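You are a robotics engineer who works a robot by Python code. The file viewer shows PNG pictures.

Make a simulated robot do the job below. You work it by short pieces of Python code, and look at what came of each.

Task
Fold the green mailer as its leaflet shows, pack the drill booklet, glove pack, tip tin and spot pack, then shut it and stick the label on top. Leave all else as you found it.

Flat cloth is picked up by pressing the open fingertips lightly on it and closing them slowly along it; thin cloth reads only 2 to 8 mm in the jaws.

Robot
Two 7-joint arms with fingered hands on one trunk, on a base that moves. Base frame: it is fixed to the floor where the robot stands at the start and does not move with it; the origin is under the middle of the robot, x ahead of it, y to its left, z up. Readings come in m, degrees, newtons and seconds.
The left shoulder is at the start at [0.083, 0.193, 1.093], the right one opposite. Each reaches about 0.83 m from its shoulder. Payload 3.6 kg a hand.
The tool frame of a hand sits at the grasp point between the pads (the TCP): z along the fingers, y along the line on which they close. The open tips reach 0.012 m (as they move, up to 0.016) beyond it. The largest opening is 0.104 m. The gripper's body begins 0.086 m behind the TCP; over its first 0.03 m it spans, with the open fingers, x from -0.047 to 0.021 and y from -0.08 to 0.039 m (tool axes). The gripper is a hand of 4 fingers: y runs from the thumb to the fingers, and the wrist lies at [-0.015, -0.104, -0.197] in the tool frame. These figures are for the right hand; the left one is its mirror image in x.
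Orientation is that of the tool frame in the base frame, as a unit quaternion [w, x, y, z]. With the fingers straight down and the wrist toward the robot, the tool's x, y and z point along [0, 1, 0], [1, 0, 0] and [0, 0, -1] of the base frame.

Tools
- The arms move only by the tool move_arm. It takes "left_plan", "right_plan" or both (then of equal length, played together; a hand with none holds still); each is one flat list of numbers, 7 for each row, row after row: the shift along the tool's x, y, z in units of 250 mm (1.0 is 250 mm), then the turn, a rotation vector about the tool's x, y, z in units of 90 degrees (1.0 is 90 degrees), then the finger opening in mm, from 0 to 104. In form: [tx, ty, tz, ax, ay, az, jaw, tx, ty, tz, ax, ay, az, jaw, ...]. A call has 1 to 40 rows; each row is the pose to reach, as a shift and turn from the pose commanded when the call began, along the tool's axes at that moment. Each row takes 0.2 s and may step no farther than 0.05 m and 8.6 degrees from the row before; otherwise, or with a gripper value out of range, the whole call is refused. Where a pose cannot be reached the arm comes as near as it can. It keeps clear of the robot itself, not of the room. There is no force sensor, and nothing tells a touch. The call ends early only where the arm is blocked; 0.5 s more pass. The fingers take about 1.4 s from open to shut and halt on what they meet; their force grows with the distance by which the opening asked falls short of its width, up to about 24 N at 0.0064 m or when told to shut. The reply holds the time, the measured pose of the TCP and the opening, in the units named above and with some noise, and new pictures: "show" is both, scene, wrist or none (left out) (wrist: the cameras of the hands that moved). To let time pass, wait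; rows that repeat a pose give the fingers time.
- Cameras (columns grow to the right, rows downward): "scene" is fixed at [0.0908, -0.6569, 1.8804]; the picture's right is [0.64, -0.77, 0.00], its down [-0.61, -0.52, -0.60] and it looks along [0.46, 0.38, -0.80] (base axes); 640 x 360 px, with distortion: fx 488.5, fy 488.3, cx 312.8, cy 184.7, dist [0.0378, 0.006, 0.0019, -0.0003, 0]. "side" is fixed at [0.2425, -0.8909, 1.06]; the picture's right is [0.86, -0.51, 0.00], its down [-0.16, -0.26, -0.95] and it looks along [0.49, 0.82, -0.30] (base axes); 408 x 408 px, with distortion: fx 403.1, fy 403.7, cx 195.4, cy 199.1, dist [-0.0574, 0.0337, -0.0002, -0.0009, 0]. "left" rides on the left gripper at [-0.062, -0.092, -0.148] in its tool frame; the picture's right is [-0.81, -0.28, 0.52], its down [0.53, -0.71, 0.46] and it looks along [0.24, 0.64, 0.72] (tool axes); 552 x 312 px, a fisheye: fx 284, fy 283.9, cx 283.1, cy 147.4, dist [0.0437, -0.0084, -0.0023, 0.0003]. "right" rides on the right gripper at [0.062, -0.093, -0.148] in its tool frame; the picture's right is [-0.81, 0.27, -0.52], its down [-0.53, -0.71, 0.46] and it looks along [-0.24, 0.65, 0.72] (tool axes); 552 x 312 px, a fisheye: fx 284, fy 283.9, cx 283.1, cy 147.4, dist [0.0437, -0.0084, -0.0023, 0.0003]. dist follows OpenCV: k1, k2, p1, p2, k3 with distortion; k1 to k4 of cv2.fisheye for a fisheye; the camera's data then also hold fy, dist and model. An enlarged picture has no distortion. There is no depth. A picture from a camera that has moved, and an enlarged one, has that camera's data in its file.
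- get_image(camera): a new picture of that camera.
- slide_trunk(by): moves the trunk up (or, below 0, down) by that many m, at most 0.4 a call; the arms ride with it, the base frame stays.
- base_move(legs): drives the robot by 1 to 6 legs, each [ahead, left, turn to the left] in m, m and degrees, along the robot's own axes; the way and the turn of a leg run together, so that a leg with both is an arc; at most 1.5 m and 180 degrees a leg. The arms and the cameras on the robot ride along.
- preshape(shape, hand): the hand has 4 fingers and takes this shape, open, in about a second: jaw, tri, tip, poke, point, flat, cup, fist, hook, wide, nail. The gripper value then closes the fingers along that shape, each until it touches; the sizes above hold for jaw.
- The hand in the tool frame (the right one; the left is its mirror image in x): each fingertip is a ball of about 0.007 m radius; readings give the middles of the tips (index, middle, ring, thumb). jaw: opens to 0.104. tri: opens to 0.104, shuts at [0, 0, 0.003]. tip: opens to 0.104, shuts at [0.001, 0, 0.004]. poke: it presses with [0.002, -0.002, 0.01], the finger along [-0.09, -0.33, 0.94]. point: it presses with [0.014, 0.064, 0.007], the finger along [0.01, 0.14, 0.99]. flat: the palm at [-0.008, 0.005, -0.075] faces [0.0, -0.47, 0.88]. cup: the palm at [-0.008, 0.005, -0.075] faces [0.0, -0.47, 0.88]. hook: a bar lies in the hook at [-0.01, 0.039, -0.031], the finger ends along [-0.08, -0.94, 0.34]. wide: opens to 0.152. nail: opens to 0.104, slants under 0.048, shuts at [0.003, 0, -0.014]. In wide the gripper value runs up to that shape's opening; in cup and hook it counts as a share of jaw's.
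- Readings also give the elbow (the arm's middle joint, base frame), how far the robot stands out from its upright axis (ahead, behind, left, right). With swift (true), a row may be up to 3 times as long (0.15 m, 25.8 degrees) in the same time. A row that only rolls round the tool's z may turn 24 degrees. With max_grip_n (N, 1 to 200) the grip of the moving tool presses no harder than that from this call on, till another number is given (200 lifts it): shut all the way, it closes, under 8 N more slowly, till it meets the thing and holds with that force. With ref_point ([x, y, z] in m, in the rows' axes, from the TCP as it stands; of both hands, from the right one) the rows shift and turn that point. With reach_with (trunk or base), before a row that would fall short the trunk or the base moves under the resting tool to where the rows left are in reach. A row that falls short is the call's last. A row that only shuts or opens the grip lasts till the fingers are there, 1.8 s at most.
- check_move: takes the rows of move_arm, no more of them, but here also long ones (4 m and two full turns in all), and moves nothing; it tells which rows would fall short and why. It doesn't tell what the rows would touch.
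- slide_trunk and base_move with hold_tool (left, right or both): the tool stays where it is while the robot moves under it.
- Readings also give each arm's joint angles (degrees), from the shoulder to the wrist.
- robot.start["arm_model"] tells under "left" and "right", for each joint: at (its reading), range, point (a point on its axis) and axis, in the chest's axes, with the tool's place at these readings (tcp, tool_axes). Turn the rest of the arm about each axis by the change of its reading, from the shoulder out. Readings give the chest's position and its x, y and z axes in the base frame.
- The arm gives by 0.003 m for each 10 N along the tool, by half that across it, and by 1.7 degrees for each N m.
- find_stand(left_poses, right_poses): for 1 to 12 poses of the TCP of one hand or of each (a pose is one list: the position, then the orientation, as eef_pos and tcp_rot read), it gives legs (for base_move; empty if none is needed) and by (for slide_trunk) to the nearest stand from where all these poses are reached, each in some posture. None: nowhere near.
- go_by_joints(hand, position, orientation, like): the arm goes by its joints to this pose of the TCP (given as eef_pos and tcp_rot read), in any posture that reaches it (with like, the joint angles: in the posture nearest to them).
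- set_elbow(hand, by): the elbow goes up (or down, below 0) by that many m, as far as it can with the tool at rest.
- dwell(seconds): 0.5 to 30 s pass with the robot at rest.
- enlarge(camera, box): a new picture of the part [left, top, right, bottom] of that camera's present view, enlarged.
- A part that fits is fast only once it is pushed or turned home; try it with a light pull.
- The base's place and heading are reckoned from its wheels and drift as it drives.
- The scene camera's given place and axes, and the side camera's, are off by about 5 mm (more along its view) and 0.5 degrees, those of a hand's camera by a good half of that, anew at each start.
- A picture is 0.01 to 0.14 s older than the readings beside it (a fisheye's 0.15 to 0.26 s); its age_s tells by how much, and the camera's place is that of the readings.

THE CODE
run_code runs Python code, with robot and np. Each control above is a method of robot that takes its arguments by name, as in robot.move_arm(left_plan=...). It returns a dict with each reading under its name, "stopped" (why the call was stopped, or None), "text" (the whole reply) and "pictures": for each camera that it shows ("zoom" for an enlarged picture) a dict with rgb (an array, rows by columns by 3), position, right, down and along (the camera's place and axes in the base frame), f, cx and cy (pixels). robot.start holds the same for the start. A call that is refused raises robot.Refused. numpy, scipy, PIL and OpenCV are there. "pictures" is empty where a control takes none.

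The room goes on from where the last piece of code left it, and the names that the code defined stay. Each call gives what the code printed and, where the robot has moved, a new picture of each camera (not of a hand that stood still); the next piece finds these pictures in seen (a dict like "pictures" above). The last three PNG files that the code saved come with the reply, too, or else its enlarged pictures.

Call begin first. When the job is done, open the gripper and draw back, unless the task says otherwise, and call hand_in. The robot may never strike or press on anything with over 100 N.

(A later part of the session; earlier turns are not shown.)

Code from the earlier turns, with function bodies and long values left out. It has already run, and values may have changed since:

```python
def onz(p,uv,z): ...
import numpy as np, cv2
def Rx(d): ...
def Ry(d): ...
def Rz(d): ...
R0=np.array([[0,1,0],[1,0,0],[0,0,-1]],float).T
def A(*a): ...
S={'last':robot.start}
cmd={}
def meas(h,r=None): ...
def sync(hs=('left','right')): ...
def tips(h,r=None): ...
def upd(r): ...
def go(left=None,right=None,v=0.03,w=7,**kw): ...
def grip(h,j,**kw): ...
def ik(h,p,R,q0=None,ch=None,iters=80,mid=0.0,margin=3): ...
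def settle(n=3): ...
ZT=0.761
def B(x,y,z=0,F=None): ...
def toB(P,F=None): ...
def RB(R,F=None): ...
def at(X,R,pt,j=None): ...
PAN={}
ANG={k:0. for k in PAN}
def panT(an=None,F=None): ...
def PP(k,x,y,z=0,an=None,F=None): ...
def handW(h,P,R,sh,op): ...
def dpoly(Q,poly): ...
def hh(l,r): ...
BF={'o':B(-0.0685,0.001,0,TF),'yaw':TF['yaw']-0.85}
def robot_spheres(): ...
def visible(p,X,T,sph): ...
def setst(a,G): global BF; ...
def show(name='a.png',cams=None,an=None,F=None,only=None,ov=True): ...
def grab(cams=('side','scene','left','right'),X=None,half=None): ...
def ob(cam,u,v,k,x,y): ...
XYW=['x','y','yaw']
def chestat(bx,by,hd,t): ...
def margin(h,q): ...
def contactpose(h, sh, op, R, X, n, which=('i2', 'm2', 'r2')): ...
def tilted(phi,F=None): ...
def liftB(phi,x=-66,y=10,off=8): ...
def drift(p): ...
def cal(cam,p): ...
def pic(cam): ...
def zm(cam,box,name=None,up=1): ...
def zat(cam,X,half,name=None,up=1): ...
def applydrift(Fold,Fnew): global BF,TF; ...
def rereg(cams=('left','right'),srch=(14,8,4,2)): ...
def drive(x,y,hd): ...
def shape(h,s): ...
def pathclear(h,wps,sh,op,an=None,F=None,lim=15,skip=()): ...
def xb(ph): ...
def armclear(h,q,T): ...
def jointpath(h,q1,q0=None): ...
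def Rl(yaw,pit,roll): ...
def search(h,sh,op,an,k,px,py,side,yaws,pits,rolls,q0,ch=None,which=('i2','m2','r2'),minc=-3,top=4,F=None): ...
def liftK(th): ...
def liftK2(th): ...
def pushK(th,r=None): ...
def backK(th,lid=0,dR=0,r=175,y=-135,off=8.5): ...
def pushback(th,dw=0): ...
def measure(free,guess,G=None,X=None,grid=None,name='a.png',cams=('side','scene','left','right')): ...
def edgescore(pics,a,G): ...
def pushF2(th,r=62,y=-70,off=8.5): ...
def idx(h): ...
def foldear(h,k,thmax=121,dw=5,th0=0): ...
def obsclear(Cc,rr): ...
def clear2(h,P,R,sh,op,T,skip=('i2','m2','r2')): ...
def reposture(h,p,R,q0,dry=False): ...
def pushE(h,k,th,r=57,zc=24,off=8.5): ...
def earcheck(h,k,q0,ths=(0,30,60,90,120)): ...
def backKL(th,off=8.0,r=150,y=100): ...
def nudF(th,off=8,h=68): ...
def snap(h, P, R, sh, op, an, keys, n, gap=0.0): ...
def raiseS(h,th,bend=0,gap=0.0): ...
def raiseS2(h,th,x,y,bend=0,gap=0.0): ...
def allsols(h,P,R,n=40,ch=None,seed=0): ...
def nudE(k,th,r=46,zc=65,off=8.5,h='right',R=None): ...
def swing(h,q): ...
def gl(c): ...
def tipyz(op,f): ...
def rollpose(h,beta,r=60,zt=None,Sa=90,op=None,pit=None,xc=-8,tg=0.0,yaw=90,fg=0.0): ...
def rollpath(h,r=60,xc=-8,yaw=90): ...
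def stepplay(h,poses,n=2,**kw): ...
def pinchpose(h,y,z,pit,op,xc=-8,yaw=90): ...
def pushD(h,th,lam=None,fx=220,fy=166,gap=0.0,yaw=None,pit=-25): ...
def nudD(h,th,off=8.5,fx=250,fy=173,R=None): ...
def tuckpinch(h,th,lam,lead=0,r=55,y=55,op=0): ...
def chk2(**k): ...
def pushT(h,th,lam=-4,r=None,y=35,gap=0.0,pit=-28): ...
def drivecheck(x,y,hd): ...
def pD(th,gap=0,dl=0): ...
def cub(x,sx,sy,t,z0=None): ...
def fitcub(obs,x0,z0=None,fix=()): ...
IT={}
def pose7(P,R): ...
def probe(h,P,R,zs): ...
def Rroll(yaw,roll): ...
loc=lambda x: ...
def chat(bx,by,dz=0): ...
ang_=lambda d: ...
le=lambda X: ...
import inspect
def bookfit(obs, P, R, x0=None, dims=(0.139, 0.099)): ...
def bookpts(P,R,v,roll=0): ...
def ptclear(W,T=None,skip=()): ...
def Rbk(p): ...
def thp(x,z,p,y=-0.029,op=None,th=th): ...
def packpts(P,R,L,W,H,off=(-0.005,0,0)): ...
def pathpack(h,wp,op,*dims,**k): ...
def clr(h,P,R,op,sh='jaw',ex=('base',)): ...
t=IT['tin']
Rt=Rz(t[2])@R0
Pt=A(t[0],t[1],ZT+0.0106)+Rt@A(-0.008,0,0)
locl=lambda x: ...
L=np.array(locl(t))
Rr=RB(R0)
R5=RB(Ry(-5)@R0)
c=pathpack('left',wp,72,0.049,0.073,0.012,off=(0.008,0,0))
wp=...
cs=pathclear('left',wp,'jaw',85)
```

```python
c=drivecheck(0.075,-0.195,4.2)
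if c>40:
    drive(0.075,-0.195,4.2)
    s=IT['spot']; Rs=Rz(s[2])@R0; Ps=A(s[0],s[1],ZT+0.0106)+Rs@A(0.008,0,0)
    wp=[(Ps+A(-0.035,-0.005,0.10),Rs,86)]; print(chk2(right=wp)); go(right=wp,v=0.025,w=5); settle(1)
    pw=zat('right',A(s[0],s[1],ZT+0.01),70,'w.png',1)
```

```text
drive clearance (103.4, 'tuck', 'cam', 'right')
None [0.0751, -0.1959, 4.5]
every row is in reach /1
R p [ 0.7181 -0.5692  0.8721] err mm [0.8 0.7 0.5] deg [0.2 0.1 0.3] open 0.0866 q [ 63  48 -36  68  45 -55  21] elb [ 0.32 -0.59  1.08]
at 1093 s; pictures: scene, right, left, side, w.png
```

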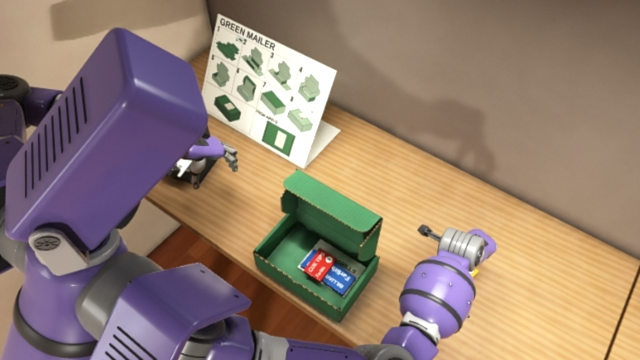

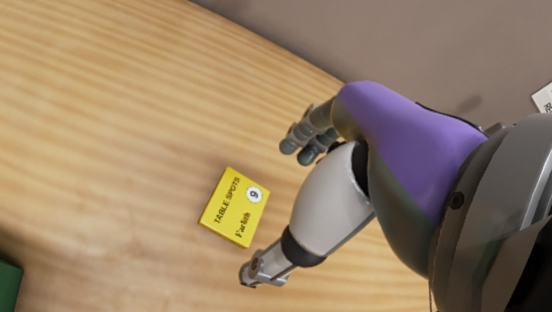

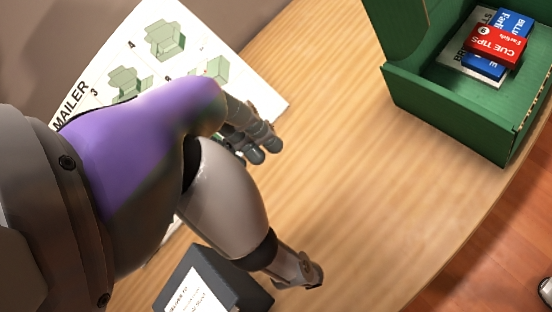

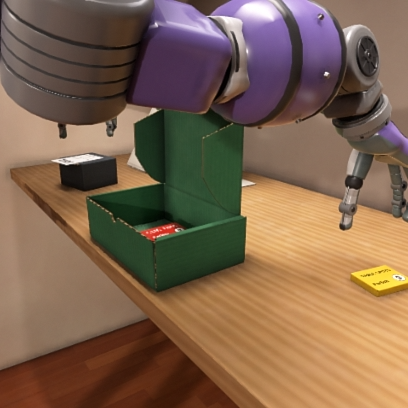

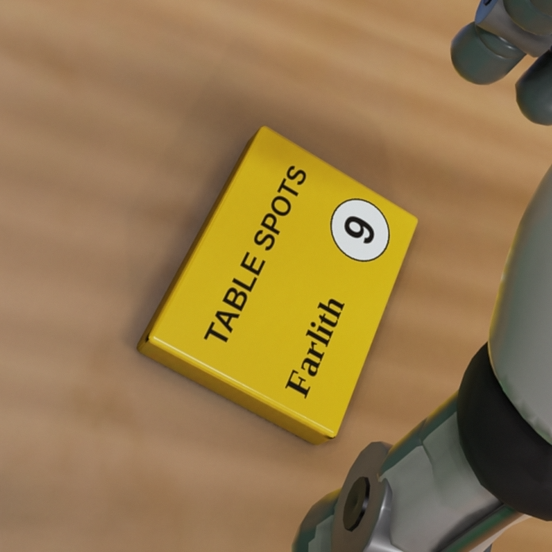

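```python
osp=[(pw,1,uv,c) for uv,c in[((264,125),(1,1,1)),((420,219),(1,-1,1)),((336,437),(-1,-1,1)),((146,338),(-1,1,1)),((136,349),(-1,1,0)),((321,445),(-1,-1,0)),((249,143),(1,1,0))]]
s=IT['spot']=fitcub(osp,s)
Rs=Rz(s[2])@R0; Ps=A(s[0],s[1],ZT+0.0106)+Rs@A(0.008,0,0)
wp=[(Ps+A(0,0,0.05),Rs,86),(Ps+A(0,0,0.014),Rs,86)]
print(chk2(right=wp+[(Ps,Rs,86)])); go(right=wp,v=0.015,w=5); settle(1); L=np.array(loc(s)); print(L.tolist())
if L[:3,0].min()>44 and L[3,0]<-44:
    e=meas('right')[0]-cmd['right'][0]; e[2]=np.clip(e[2],-0.001,0.001)
    go(right=[(Ps-e*0.5,Rs,None)],v=0.006); print(loc(s))
    grip('right',0,max_grip_n=10); settle(1); print(loc(s))
    go(right=[(Ps+A(0,0,0.03),Rs,None)],v=0.008); settle(1)
pw=zm('right',[120,90,400,310],'w.png',1)
```

```text
[ 0.749  -0.5745] yaw -8.7 [68.8 54.8 11. ] res mm [0.4 0.4 0.4 0.8 0.1 0.5 0.8]
every row is in reach /3
R p [ 0.7518 -0.5673  0.7848] err mm [ 1.6 -0.7 -0.8] deg [ 0.1 -0.2 -0.1] open 0.0866 q [ 70  33 -37  35  46 -39   6] elb [ 0.37 -0.52  1.07]
[[52.1, 12.8, 19.8], [51.1, -3.8, 20.5], [52.5, -20.3, 23.0], [-49.6, 7.9, 20.8]]
R p [ 0.7494 -0.5649  0.7718] err mm [-0.1  1.3 -0.2] deg [-0.  -0.3 -0.1] open 0.0866 q [ 70  31 -37  31  47 -37   4] elb [ 0.37 -0.51  1.07]
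[[49.6, 15.0, 6.8], [48.7, -1.6, 7.5], [50.1, -18.1, 10.0], [-52.1, 10.1, 7.8]]
R p [ 0.7493 -0.565   0.7715] err mm [-0.2  1.2 -0.5] deg [-0.  -0.3 -0.1] open 0.0655 q [ 70  31 -37  31  47 -37   4] elb [ 0.37 -0.51  1.07]
[[35.8, 15.0, 7.4], [37.6, -1.4, 6.8], [37.3, -18.3, 11.2], [-42.9, 9.3, 8.2]]
R p [ 0.75   -0.5648  0.8019] err mm [-0.2  1.8  0.3] deg [-0.1 -0.2 -0.1] open 0.0655 q [ 69  36 -37  42  44 -43  10] elb [ 0.36 -0.53  1.07]
at 1100 s; pictures: scene, right, side, w.png
```

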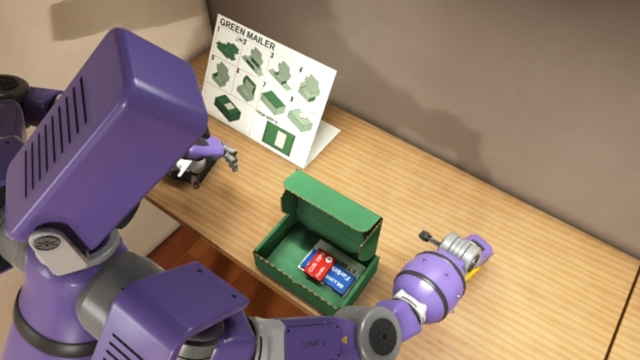

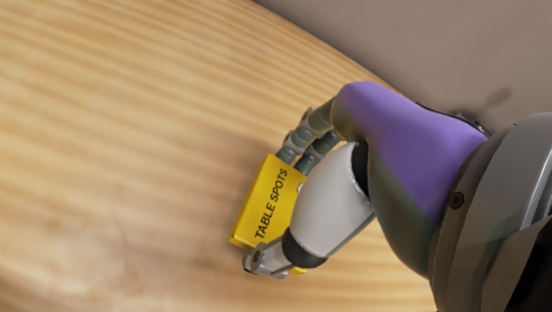

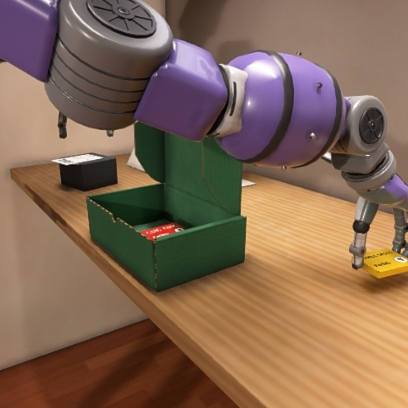

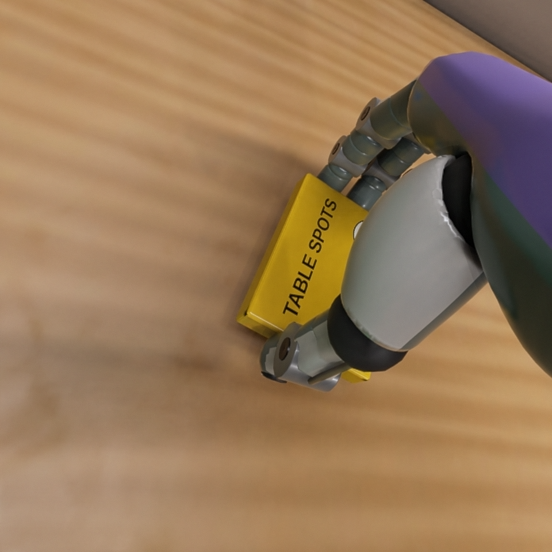

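```python
go(right=[(Ps+A(-0.02,0,0.11),Rz(0)@R0,None)],v=0.02,w=5)
def anL(lam,th=77,K=89.5): return dict(K=K,lid=lam+90-K,tuck=th)
def clr(h,P,R,op,sh='jaw',ex=('base',),an=None,skip=(),n=3):
    T=panT(an); Cc,rr,nm=handW(h,P,R,sh,op); m=~np.isin(nm,skip); Cc,rr,nm=Cc[m],rr[m],np.array(nm)[m]; out=[]
    for k in PAN:
        if k in ex: continue
        d=dpoly((Cc-T[k][1])@T[k][0],PAN[k][3])-rr-0.001; i=d.argmin(); out.append((round(float(d[i])*1000,1),k,str(nm[i])))
    return sorted(out)[:n]
print(np.round(toB(PP('lid',318.5,0,0,anL(60)))*1000,1),np.round(toB(PP('tuck',318.5+72,0,0,anL(62,106)))*1000,1),np.round(toB(PP('lid',318.5-30,0,-8,anL(60)))*1000,1))
def ftip(op): return A(-0.0025,0.0075+op/2000,0.004)
def pull(lam,pit,op=104,d=28,y=35,th=77,K=89.5,gap=0):
    an=anL(lam,th,K); R=RB(Ry(-pit)@R0); P=at(PP('lid',318.5-d,y,-8,an),R,ftip(op))[0]
    return (snap('right',P,R,'jaw',op,an,['lid'],-panT(an)['lid'][0][:,2],gap),R,op),an
for lam in(0,15,30,45,55):
    for pit in(-10,0,10,20,30):
        p,an=pull(lam,pit); print(lam,pit,np.round(toB(p[0])*1000),clr('right',p[0],p[1],104,an=an,n=2),clr('right',p[0],p[1],104,an=an,n=1,skip=('i0','i1','i2','m0','m1','m2','r0','r1','r2')))
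```

```text
R p [ 0.7302 -0.5671  0.8819] err mm [ 0.  -0.5  0.3] deg [ 0.2  0.1 -0.2] open 0.0636 q [ 67  47 -36  62  53 -54   6] elb [ 0.34 -0.59  1.09]
[-56.9  -0.  159.4] [-74.6  -0.   84.2] [-27.   -0.  151.4]
0 -10 [ 35.  37. 225.] [(0.1, 'lid', 'i1'), (0.1, 'tuck', 'i1')] [(5.9, 'tuck', 't1')]
0 0 [ 39.  37. 215.] [(0.1, 'lid', 'i1'), (0.1, 'tuck', 'i1')] [(1.1, 'tuck', 't1')]
0 10 [ 46.  37. 205.] [(-2.7, 'tuck', 't0'), (0.1, 'lid', 'i1')] [(-2.7, 'tuck', 't0')]
0 20 [ 57.  37. 195.] [(-6.1, 'tuck', 't0'), (0.1, 'lid', 'i0')] [(-6.1, 'tuck', 't0')]
0 30 [ 75.  37. 185.] [(-9.3, 'tuck', 't0'), (0.1, 'lid', 'i0')] [(-9.3, 'tuck', 't0')]
15 -10 [ -2.  38. 223.] [(-0.0, 'lid', 'i2'), (4.4, 'tuck', 'i1')] [(13.7, 'tuck', 't2')]
15 0 [ -3.  37. 213.] [(-0.0, 'lid', 'i1'), (0.0, 'tuck', 'i1')] [(8.7, 'tuck', 't1')]
15 10 [  2.  37. 204.] [(0.1, 'lid', 'i1'), (0.1, 'tuck', 'i1')] [(3.2, 'tuck', 't1')]
15 20 [ 10.  37. 196.] [(-0.7, 'tuck', 't0'), (0.1, 'lid', 'i1')] [(-0.7, 'tuck', 't0')]
15 30 [ 21.  37. 188.] [(-4.2, 'tuck', 't0'), (0.1, 'lid', 'i1')] [(-4.2, 'tuck', 't0')]
30 -10 [-35.  38. 212.] [(-0.0, 'lid', 'i2'), (10.7, 'tuck', 'i1')] [(27.0, 'tuck', 't2')]
30 0 [-36.  38. 202.] [(-0.0, 'lid', 'i2'), (6.6, 'tuck', 'i1')] [(17.6, 'tuck', 't2')]
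30 10 [-36.  38. 192.] [(0.0, 'lid', 'i2'), (2.1, 'tuck', 'i1')] [(10.4, 'tuck', 't1')]
30 20 [-31.  37. 183.] [(0.1, 'lid', 'i1'), (0.1, 'tuck', 'i1')] [(5.9, 'tuck', 't1')]
30 30 [-23.  37. 176.] [(0.1, 'lid', 'i1'), (0.1, 'tuck', 'i1')] [(1.1, 'tuck', 't1')]
45 -10 [-64.  37. 193.] [(-0.0, 'lid', 'm2'), (15.8, 'tuck', 'i2')] [(47.4, 'tuck', 't2')]
45 0 [-65.  37. 183.] [(-0.0, 'lid', 'm2'), (12.6, 'tuck', 'i1')] [(33.0, 'tuck', 't2')]
45 10 [-65.  37. 172.] [(-0.0, 'lid', 'i2'), (8.8, 'tuck', 'i1')] [(22.0, 'tuck', 't2')]
45 20 [-63.  37. 162.] [(-0.0, 'lid', 'i2'), (4.4, 'tuck', 'i1')] [(13.7, 'tuck', 't2')]
45 30 [-59.  37. 153.] [(0.0, 'lid', 'i1'), (0.0, 'tuck', 'i1')] [(8.7, 'tuck', 't1')]
55 -10 [-80.  37. 176.] [(0.0, 'lid', 'm2'), (18.0, 'tuck', 'i2')] [(61.2, 'tuck', 't2')]
55 0 [-81.  37. 166.] [(-0.0, 'lid', 'm2'), (15.8, 'tuck', 'i2')] [(47.4, 'tuck', 't2')]
55 10 [-81.  37. 156.] [(-0.0, 'lid', 'm2'), (12.6, 'tuck', 'i1')] [(33.0, 'tuck', 't2')]
55 20 [-79.  37. 146.] [(-0.0, 'lid', 'i2'), (8.8, 'tuck', 'i1')] [(22.0, 'tuck', 't2')]
55 30 [-75.  37. 136.] [(-0.0, 'lid', 'i2'), (4.4, 'tuck', 'i1')] [(13.7, 'tuck', 't2')]
at 1102 s; pictures: scene, right, side
```

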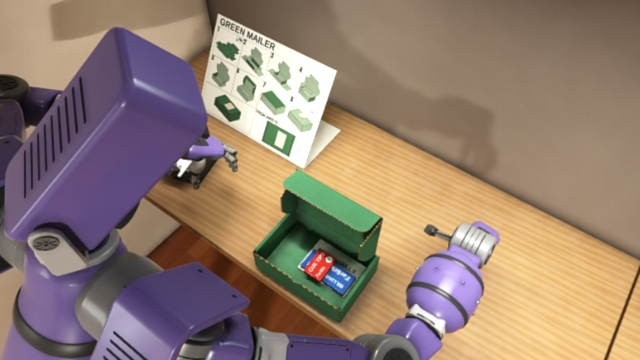

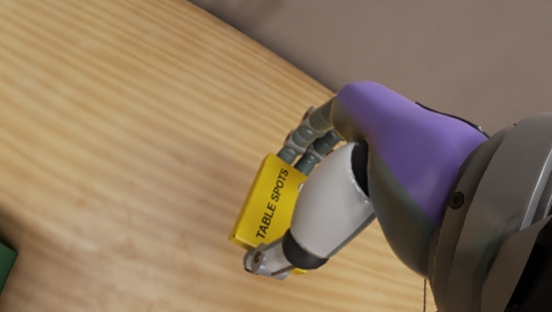

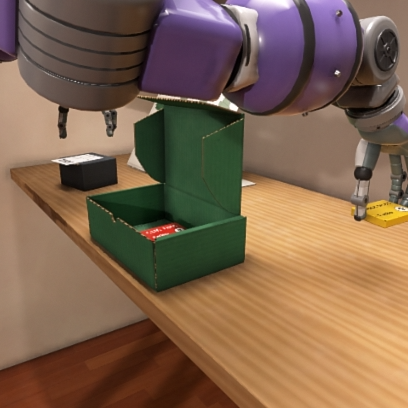

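```python
def tpinch(lam,th,rt=55,d=25,y=35,K=89.5,ov=0):
    an=anL(lam,th,K); a=PP('tuck',318.5+rt,y,-8+ov,an); b=PP('lid',318.5-d,y,-8,an); v=toB(b)-toB(a); pit=np.degrees(np.arctan2(v[2],v[0])); op=np.linalg.norm(v)*1000-15
    R=RB(Ry(-pit)@R0); return ((a+b)/2-R@A(0,0,0.0035),R,op),an,pit
for lam,th in[(55,77),(55,90),(55,107),(62,107),(66,106)]:
    for d in(25,45):
        p,an,pit=tpinch(lam,th,d=d); print(lam,th,d,np.round(toB(p[0])*1000),'pit %.0f op %.0f'%(pit,p[2]),clr('right',p[0],p[1],p[2],an=an,skip=('i2','m2','r2','t2')))
hd_=lambda x,y=0.123,z=0.086,roll=25:at(B(x,y,z),RB(Rroll(0,roll)),idx('left'))
print(np.round(Rroll(0,25),2),idx('left'))
for x in(0.0,0.04):
    p=hd_(x); print([clr('left',p[0],p[1],0,'point',an=anL(l),ex=('base','PL','SL','IL'),n=1) for l in(0,30,60,70)],clr('left',p[0],p[1],0,'point',skip=('i2',)))
```

```text
55 77 25 [-61.  35. 155.] pit 18 op 60 [(11.4, 'lid', 'i1'), (15.4, 'tuck', 'i1'), (66.3, 'dL', 'i1')]
55 77 45 [-52.  35. 150.] pit 8 op 73 [(12.2, 'lid', 'i1'), (15.1, 'tuck', 't1'), (66.5, 'dL', 'i1')]
55 90 25 [-58.  35. 150.] pit 27 op 56 [(9.8, 'lid', 'i1'), (12.9, 'tuck', 'i1'), (63.5, 'F', 't1')]
55 90 45 [-49.  35. 145.] pit 15 op 67 [(11.2, 'lid', 'i1'), (14.2, 'tuck', 't1'), (64.9, 'F', 't1')]
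55 107 25 [-51.  35. 145.] pit 40 op 50 [(7.4, 'lid', 'i1'), (9.2, 'tuck', 'i1'), (49.1, 'F', 't1')]
55 107 45 [-43.  35. 140.] pit 25 op 58 [(10.2, 'lid', 'i1'), (13.6, 'tuck', 't1'), (52.9, 'F', 't1')]
62 107 25 [-58.  35. 128.] pit 47 op 50 [(7.4, 'lid', 'i1'), (9.2, 'tuck', 'i1'), (29.8, 'F', 't1')]
62 107 45 [-49.  35. 124.] pit 32 op 58 [(10.2, 'lid', 'i1'), (13.6, 'tuck', 't1'), (33.2, 'F', 't1')]
66 106 25 [-62.  35. 119.] pit 50 op 50 [(7.4, 'lid', 'i1'), (9.3, 'tuck', 'i1'), (20.6, 'F', 't1')]
66 106 45 [-52.  35. 115.] pit 35 op 58 [(10.1, 'lid', 'i1'), (13.5, 'tuck', 't1'), (22.9, 'F', 't1')]
[[ 0.    1.    0.  ]
 [ 0.91  0.   -0.42]
 [-0.42  0.   -0.91]] [-0.014  0.063  0.   ]
[[(13.8, 'eKL', 'i2')], [(10.6, 'dL', 'i2')], [(4.8, 'dL', 'i2')], [(3.1, 'dL', 'i2')]] [(14.3, 'PL', 'i1'), (14.3, 'SL', 'i1'), (16.9, 'IL', 'i1')]
[[(2.3, 'eKL', 'i2')], [(2.3, 'eKL', 'i2')], [(2.3, 'dL', 'i2')], [(1.4, 'dL', 'i2')]] [(13.9, 'dL', 'i1'), (14.3, 'PL', 'i1'), (14.3, 'SL', 'i1')]
at 1102 s; pictures: none, as the robot has not moved
```

```python
def hdn(x,yaw,pit,roll=0,y=0.123,z=0.086): return at(B(x,y,z),RB(Rx(-roll)@Rz(yaw)@Ry(-pit)@R0),idx('left'))
opts={'y90':hdn(0.015,-90,25),'y60':hdn(0.015,-60,25),'y45':hdn(0.015,-45,20,10),'r25':hdn(0.015,0,0,25)}
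for k,p in opts.items(): print(k,np.round(p[1][:,2],2),[clr('left',p[0],p[1],0,'point',an=anL(l),skip=('i2',),n=1)[0] for l in(0,30,60,75)])
pr=[pull(0,-20,d=22)[0],pull(30,0)[0],tpinch(55,77,d=45)[0],tpinch(55,107,d=45)[0],tpinch(66,106,d=45)[0],(B(-0.08,0.03,0.09),RB(Ry(-10)@R0)),(B(-0.002,0.08,0.0126),RB(R0)),(B(-0.075,-0.1,0.125),RB(Ry(-5)@R0))]
print([np.round(toB(p[0])*1000).tolist() for p in pr[:2]])
ql=np.array(S['last']['left_joint angles']); qr=np.array(S['last']['right_joint angles'])
for bx,by,dz in [(-0.05,-0.2,0),(-0.02,-0.2,0),(0.01,-0.2,0),(-0.05,-0.2,0.05),(-0.02,-0.2,0.05),(0.01,-0.2,0.05),(-0.02,-0.26,0.03)]:
    ch=chat(bx,by,dz); out=[]
    for h,ps_,q0 in(('right',pr,qr),('left',list(opts.values()),ql)):
        for p in ps_:
            q,e=ik(h,p[0],p[1],q0,ch,mid=0.3); out.append('%d'%margin(h,q) if e<1e-3 else 'X%.0f'%(e*1000))
        out.append('|')
    print(bx,by,dz,' '.join(out))
print(S['last']['trunk travel left (down, up)'])
```

```text
y90 [ 0.04 -0.42 -0.91] [(14.2, 'PL', 'i1'), (14.2, 'PL', 'i1'), (10.8, 'dL', 'i1'), (10.0, 'dL', 'i1')]
y60 [ 0.24 -0.35 -0.91] [(14.0, 'PL', 'i1'), (14.0, 'PL', 'i1'), (10.3, 'dL', 'i1'), (8.9, 'dL', 'i1')]
y45 [ 0.28 -0.38 -0.88] [(13.5, 'PL', 'i1'), (13.5, 'PL', 'i1'), (10.9, 'dL', 'i1'), (9.2, 'dL', 'i1')]
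r25 [ 0.04 -0.42 -0.91] [(14.3, 'PL', 'i1'), (14.2, 'dL', 'i1'), (10.1, 'dL', 'i1'), (9.0, 'dL', 'i1')]
[[36.0, 37.0, 241.0], [-36.0, 38.0, 202.0]]
-0.05 -0.2 0 33 32 27 26 29 27 41 26 | X17 41 59 44 |
-0.02 -0.2 0 32 25 21 20 24 22 43 20 | 30 41 52 37 |
0.01 -0.2 0 32 19 15 15 20 17 44 14 | 49 43 45 31 |
-0.05 -0.2 0.05 35 34 33 33 38 35 38 32 | X37 49 56 51 |
-0.02 -0.2 0.05 34 28 27 28 33 29 40 26 | X15 49 60 45 |
0.01 -0.2 0.05 34 22 21 23 29 25 41 21 | 29 50 55 39 |
-0.02 -0.26 0.03 33 28 29 29 34 31 33 23 | X15 49 60 40 |
[-0.461, 0.076]
at 1102 s; pictures: none, as the robot has not moved
```

```python
r=upd(robot.slide_trunk(by=0.02)); settle(1); sync()
c=drivecheck(-0.03,-0.20,4.8)
if c>40:
    drive(-0.03,-0.20,4.8)
    wp=[(B(-0.02,-0.27,0.14),RB(R0),None)]; print(chk2(right=wp)); pathclear('right',wp,'jaw',66); go(right=wp,v=0.025,w=5); settle(1)
    rereg(('left','right')); show('a.png')
```

```text
drive clearance (86.3, 'tuck', 'cam', 'right')
None [-0.0354, -0.1949, 5.0]
every row is in reach /2
right min clearance (96.5, 'tuck', 'cam') at 0 of 7
R p [ 0.5316 -0.5655  0.9002] err mm [ 1.6 -1.  -0.8] deg [ 0.1 -0.2  0. ] open 0.0649 q [ 38  51 -12  87  50 -60   6] elb [ 0.14 -0.62  1.08]
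n [273, 315] med res mm 0.54 weak: []
box in table frame [-67.3   6.3   0. ] yaw 0.4 {} {'F': 89.4, 'K': 89.5, 'lid': 0.5, 'tuck': 78.6, 'eFL': 90.0, 'eKL': 90.0, 'dL': 97.2, 'SL': 89.7, 'PL': 90.1, 'IL': 90.1, 'eFR': 90.0, 'eKR': 90.0, 'dR': 99.3, 'SR': 90.0, 'PR': 90.0, 'IR': 90.0}
n [150, 109] med res mm 0.67 weak: []
box in table frame [-68.1   8.5   0. ] yaw 0.1 {} {'F': 89.4, 'K': 89.5, 'lid': 0.5, 'tuck': 78.6, 'eFL': 90.0, 'eKL': 90.0, 'dL': 97.2, 'SL': 89.7, 'PL': 90.1, 'IL': 90.1, 'eFR': 90.0, 'eKR': 90.0, 'dR': 99.3, 'SR': 90.0, 'PR': 90.0, 'IR': 90.0}
drift step [-1.   2.1  0. ] -0.25
at 1108 s; pictures: scene, right, left, side, a.png
```

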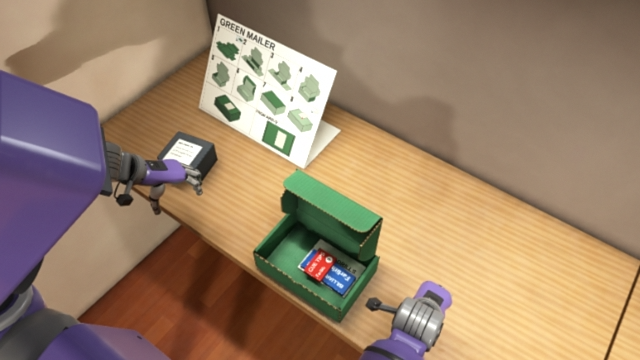

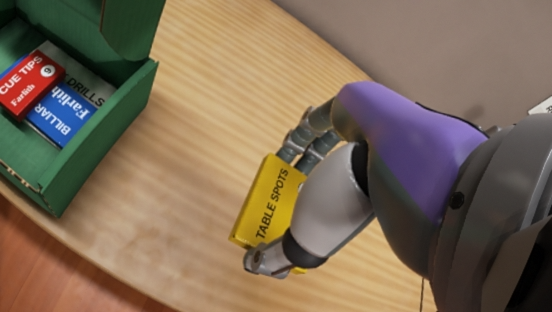

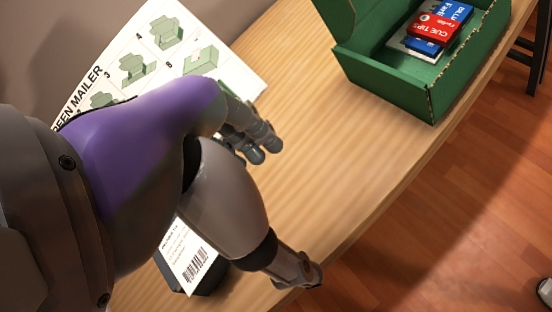

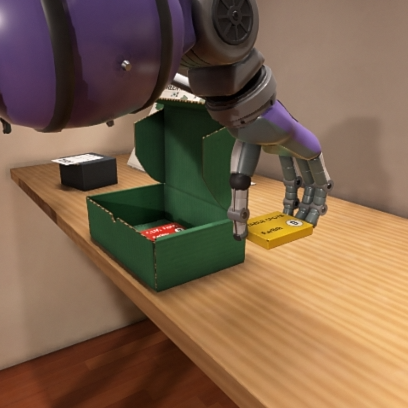

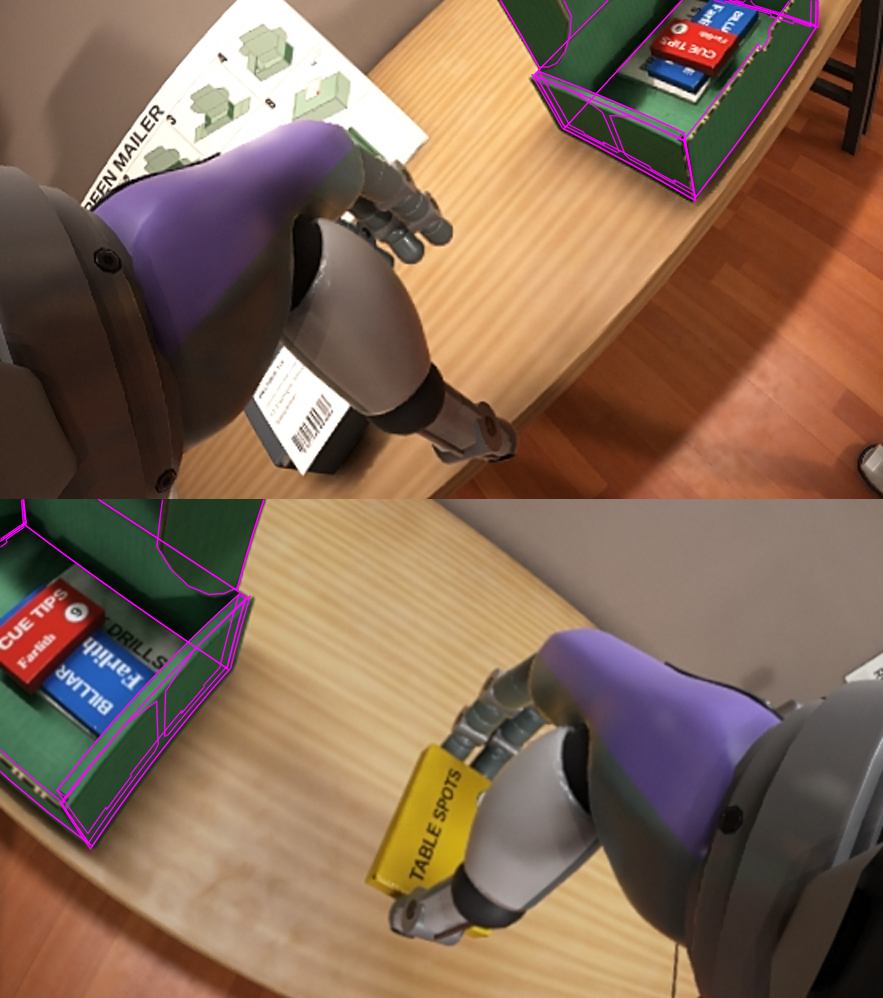

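```python
Rr=RB(R0); R5=RB(Ry(-5)@R0)
wp=[(B(-0.075,-0.22,0.13),R5,None),(B(-0.075,0.03,0.125),R5,None),(B(-0.02,0.06,0.105),Rr,None),(B(-0.004,0.074,0.07),Rr,None),(B(-0.002,0.079,0.04),Rr,None),(B(-0.002,0.079,0.026),Rr,None)]
print(chk2(right=wp)); c=pathpack('right',wp,66,0.055,0.069,0.011,off=(-0.009,0,0)); print(clr('right',B(-0.002,0.079,0.0126),Rr,82))
if c>8:
    go(right=wp,v=0.02,w=5); settle(1); print(np.round(toB(tips('right'))*1000,1).tolist())
    pw=zm('right',[120,90,400,310],'w.png',1); pc=zm('scene',[240,200,400,320],'c.png',1); pl=zm('left',[330,0,530,140],'l.png',1)
```

```text
every row is in reach /12
pack (19.8, 'IL')
right min clearance (8.1, 'dL', 'i0') at 33 of 35
[(15.0, 'K', 'm0'), (17.6, 'dL', 'palm'), (18.6, 'IL', 'i0')]
R p [ 0.5164 -0.2126  0.7888] err mm [0.7 0.6 1.8] deg [ 0.1 -0.1 -0.1] open 0.0651 q [ 45  11 -39  81   2 -65  40] elb [ 0.19 -0.41  0.99]
[[35.3, 85.4, 23.9], [37.2, 68.4, 23.8], [35.9, 52.5, 27.9], [-43.3, 79.2, 25.5]]
at 1114 s; pictures: scene, right, side, w.png, c.png, l.png
```

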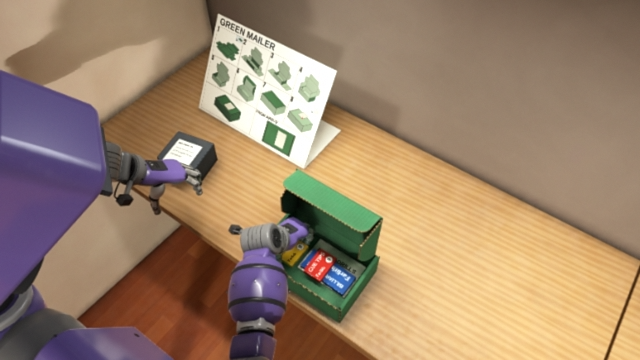

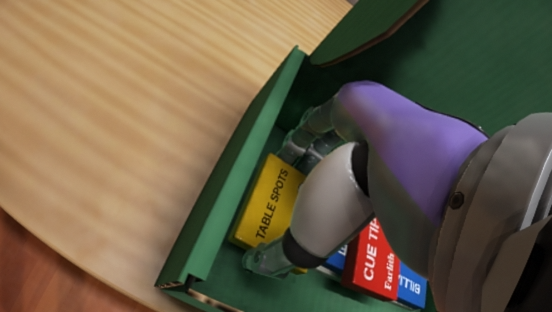

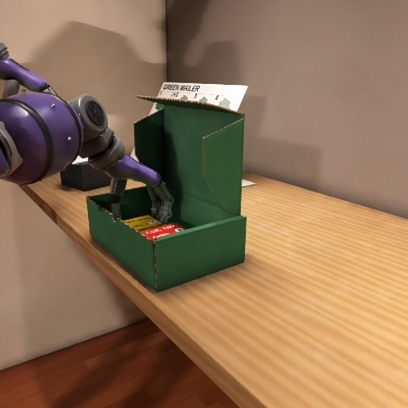

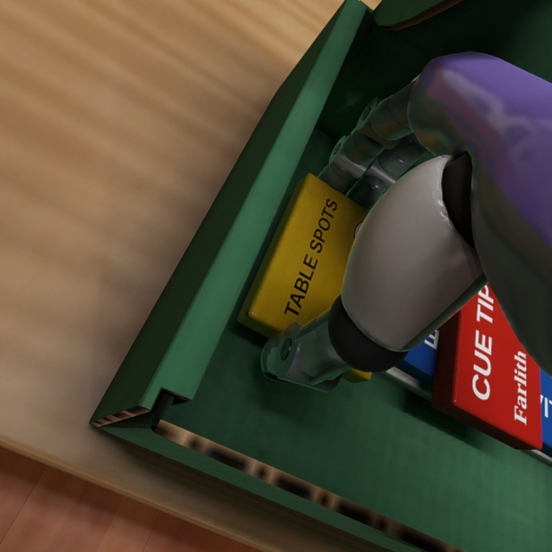

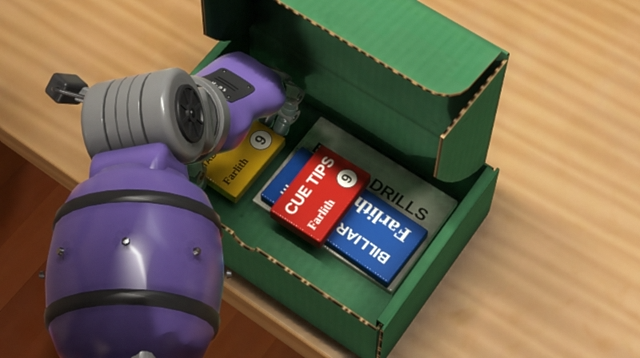

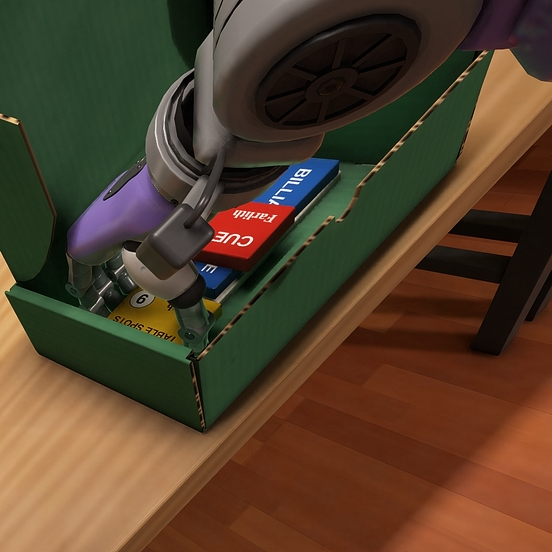

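```python
E=toB(onz(pc,[(284,138),(235,197)],ZT+0.028))*1000; print(np.round(E,1))
dy=np.clip((42.5-E[:,1].min())/1000,-0.002,0.003)
go(right=[(B(-0.002,0.079+dy,0.0122),Rr,None)],v=0.005); grip('right',80,max_grip_n=200); settle(1)
wp=[(B(-0.003,0.079+dy,0.035),Rr,None),(B(-0.006,0.068,0.06),Rr,None),(B(-0.02,0.055,0.105),Rr,None),(B(-0.08,0.03,0.125),R5,None),(B(-0.09,0.0,0.16),R5,None)]
cs=pathclear('right',wp,'jaw',80,skip=('i2','m2','r2','t2')); print(chk2(right=wp))
if min(c[0] for c in cs)>6: go(right=wp,v=0.02,w=5)
pc=zm('scene',[240,200,400,320],'c.png',1); pw=zm('right',[0,40,330,312],'w.png',1)
```

```text
[[ 29.9  45.5  28. ]
 [-38.3  45.5  28. ]]
R p [ 0.5182 -0.2148  0.7747] err mm [2.3 0.4 1.5] deg [ 0.2 -0.2 -0.1] open 0.0651 q [ 44  11 -39  78   2 -62  40] elb [ 0.19 -0.42  0.99]
R p [ 0.5179 -0.2152  0.7732] err mm [ 2. -0.  0.] deg [ 0.1 -0.2 -0.1] open 0.0812 q [ 44  11 -39  78   1 -62  40] elb [ 0.19 -0.42  0.99]
right min clearance (11.5, 'dL', 'i0') at 1 of 17
every row is in reach /6
R p [ 0.4362 -0.2999  0.9207] err mm [ 1.4 -0.4 -0.3] deg [ 0.   0.1 -0.1] open 0.0806 q [ 34  30 -30 125   9 -86  41] elb [ 0.14 -0.52  1.  ]
at 1120 s; pictures: scene, right, side, c.png, w.png
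```

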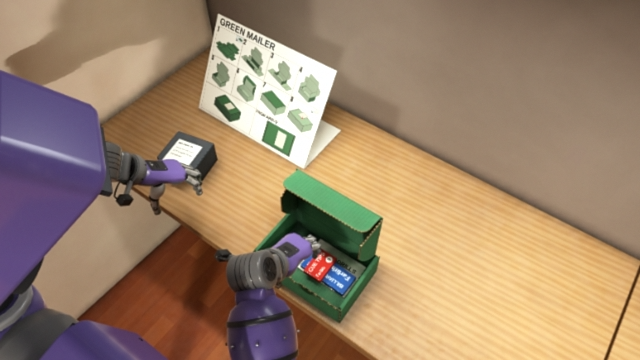

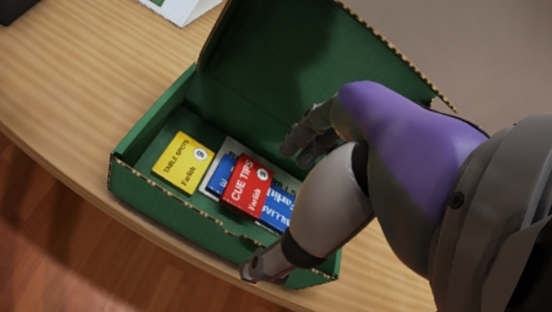

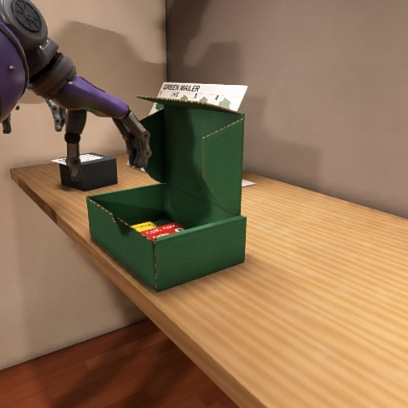

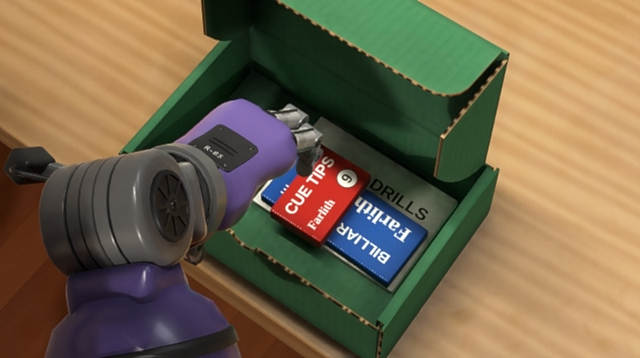

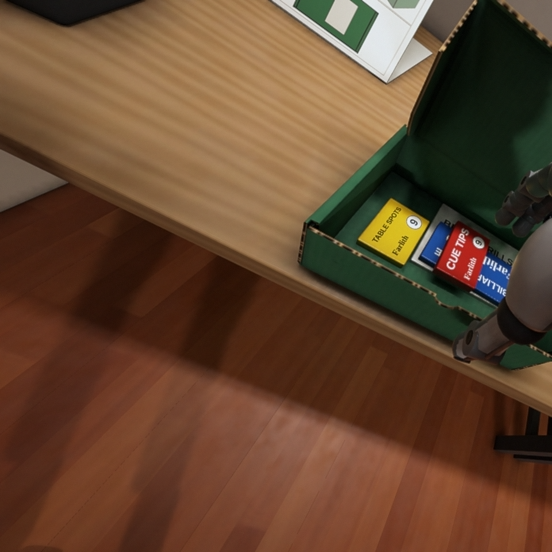

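```python
shape('left','point'); P,R=meas('left'); print(np.round((tips('left')-P)@R*1000,1).tolist(),S['last']['left_opening'])
pH=hdn(0.015,-60,25)
wl=[(pH[0]+B(0,0.05,0.06)-B(0,0,0),pH[1],None),(pH[0]+B(0,0.003,0.014)-B(0,0,0),pH[1],None)]
wr=[(B(-0.10,0.0,0.24),RB(Ry(5)@R0),104),(B(-0.07,0.02,0.31),RB(Ry(15)@R0),104)]
print(chk2(left=wl),chk2(right=wr)); pathclear('left',wl,'point',0); pathclear('right',wr,'jaw',104)
p0,an0=pull(0,-20,d=24,gap=0.006,th=78.6); print(np.round(toB(p0[0])*1000),clr('right',p0[0],p0[1],104,an=an0))
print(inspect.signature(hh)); 
```

```text
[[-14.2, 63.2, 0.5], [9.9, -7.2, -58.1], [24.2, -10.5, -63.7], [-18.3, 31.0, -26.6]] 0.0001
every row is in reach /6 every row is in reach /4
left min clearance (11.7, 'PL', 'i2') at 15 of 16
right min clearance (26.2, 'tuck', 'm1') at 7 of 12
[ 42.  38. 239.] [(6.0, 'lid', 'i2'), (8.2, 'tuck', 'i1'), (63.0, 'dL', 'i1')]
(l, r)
at 1122 s; pictures: scene, left, side
```

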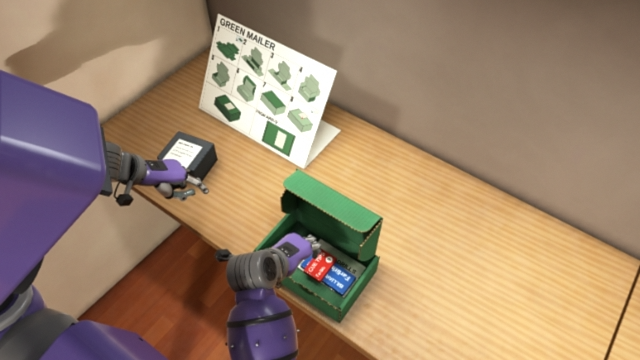

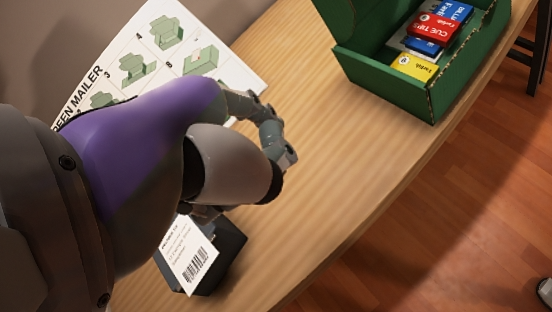

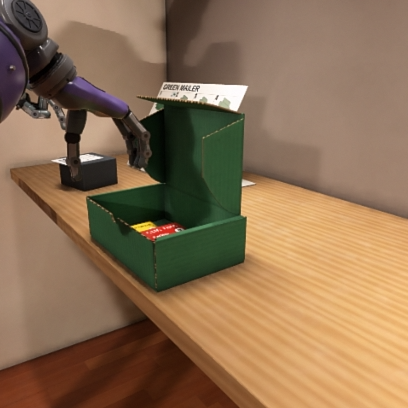

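```python
def hh2(l,r):
    Cl,rl,_=handW('left',*l); Cr,rr,_=handW('right',*r); return round(float((np.linalg.norm(Cl[:,None]-Cr[None],axis=-1)-rl[:,None]-rr[None]).min()*1000))
for p in [p0,pull(30,0)[0],tpinch(55,77,d=45)[0],tpinch(55,107,d=45)[0],tpinch(66,106,d=45)[0],(B(-0.1,0.03,0.09),RB(Ry(-10)@R0),104)]:
    print(hh2((pH[0],pH[1],'point',0),(p[0],p[1],'jaw',p[2])),end=' ')
go(right=wr,v=0.025,w=5); go(left=wl,v=0.02,w=5); settle(1)
print(np.round(toB(tips('left')[0])*1000,1))
a=measure(XYW+['K','lid','tuck','dL','dR'],ANG,BF,cams=('side','scene','left'))
```

```text
152 115 90 90 86 90 R p [ 0.4539 -0.2787  1.0729] err mm [ 0.9 -0.9  1.9] deg [-0.2  0.1  0. ] open 0.0978 q [  75   29  -39  110   48 -116   50] elb [ 0.29 -0.5   1.12]
L p [ 0.508  -0.1105  0.8344] err mm [ 0.6 -0.4  0. ] deg [-0.1  0.5  0. ] open 0.0001 q [ 58  33 -61  74 105 -28 -63] elb [0.17 0.16 1.05]
[ 15.1 126.2  99.6]
score 455 box in table frame [-67.3   7.    0. ] yaw 0.4 {} {'F': 89.4, 'K': 89.2, 'lid': 0.4, 'tuck': 77.5, 'eFL': 90.0, 'eKL': 90.0, 'dL': 96.4, 'SL': 89.7, 'PL': 90.1, 'IL': 90.1, 'eFR': 90.0, 'eKR': 90.0, 'dR': 99.6, 'SR': 90.0, 'PR': 90.0, 'IR': 90.0}
at 1128 s; pictures: scene, right, left, side, a.png
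```

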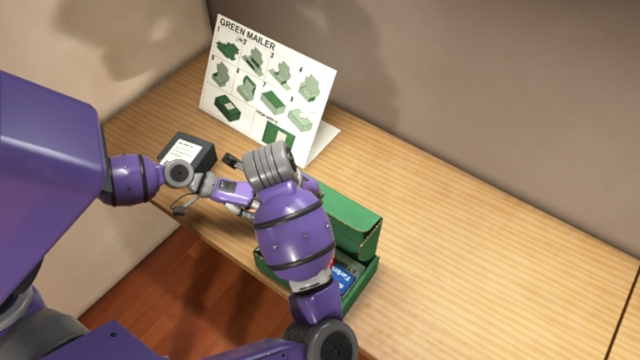

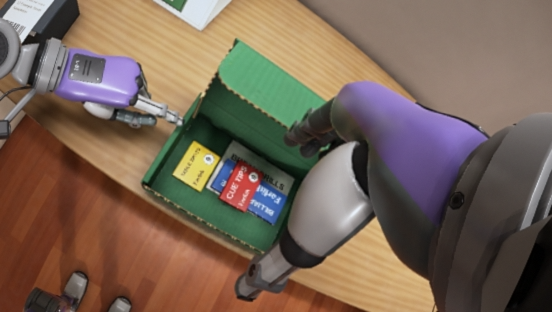

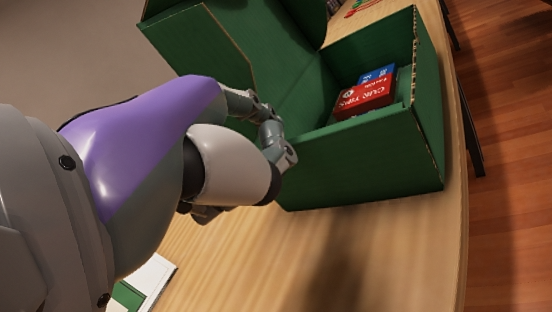

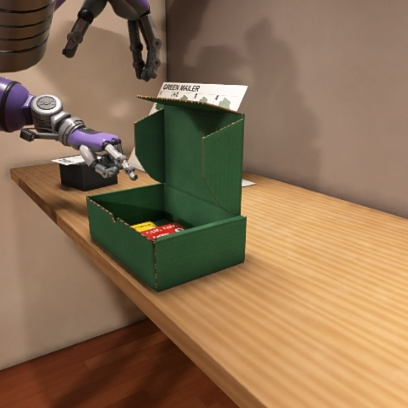

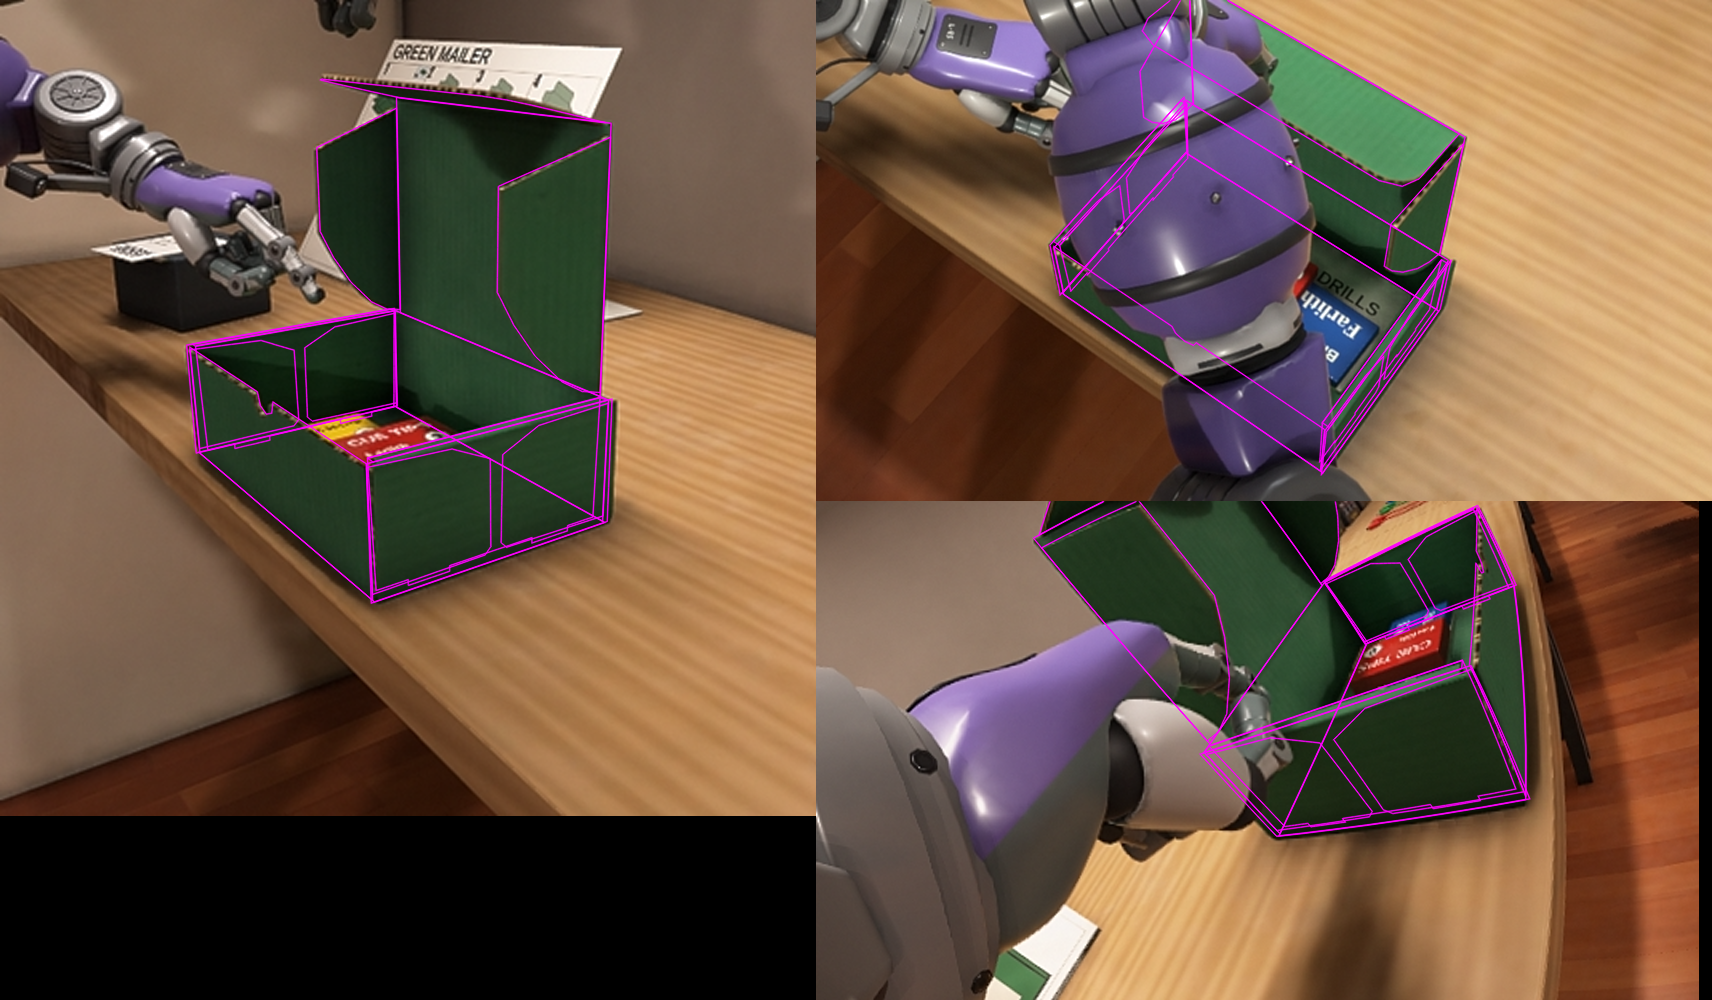

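```python
p=hdn(0.015,-60,25,y=0.1225,z=0.089); go(left=[p],v=0.005); settle(1); print(np.round(toB(tips('left')[0])*1000,1))
pw=zat('right',B(0.015,0.122,0.085),45,'w.png',1); ps=zat('side',B(0.015,0.122,0.085),40,'s.png',1)
```

```text
L p [ 0.5075 -0.1111  0.824 ] err mm [-0.3  1.6  0.6] deg [-0.1  0.2  0. ] open 0.0001 q [ 57  32 -60  72 106 -28 -65] elb [0.17 0.15 1.05]
[ 14.7 124.8  89.2]
at 1132 s; pictures: scene, left, side, w.png, s.png
```

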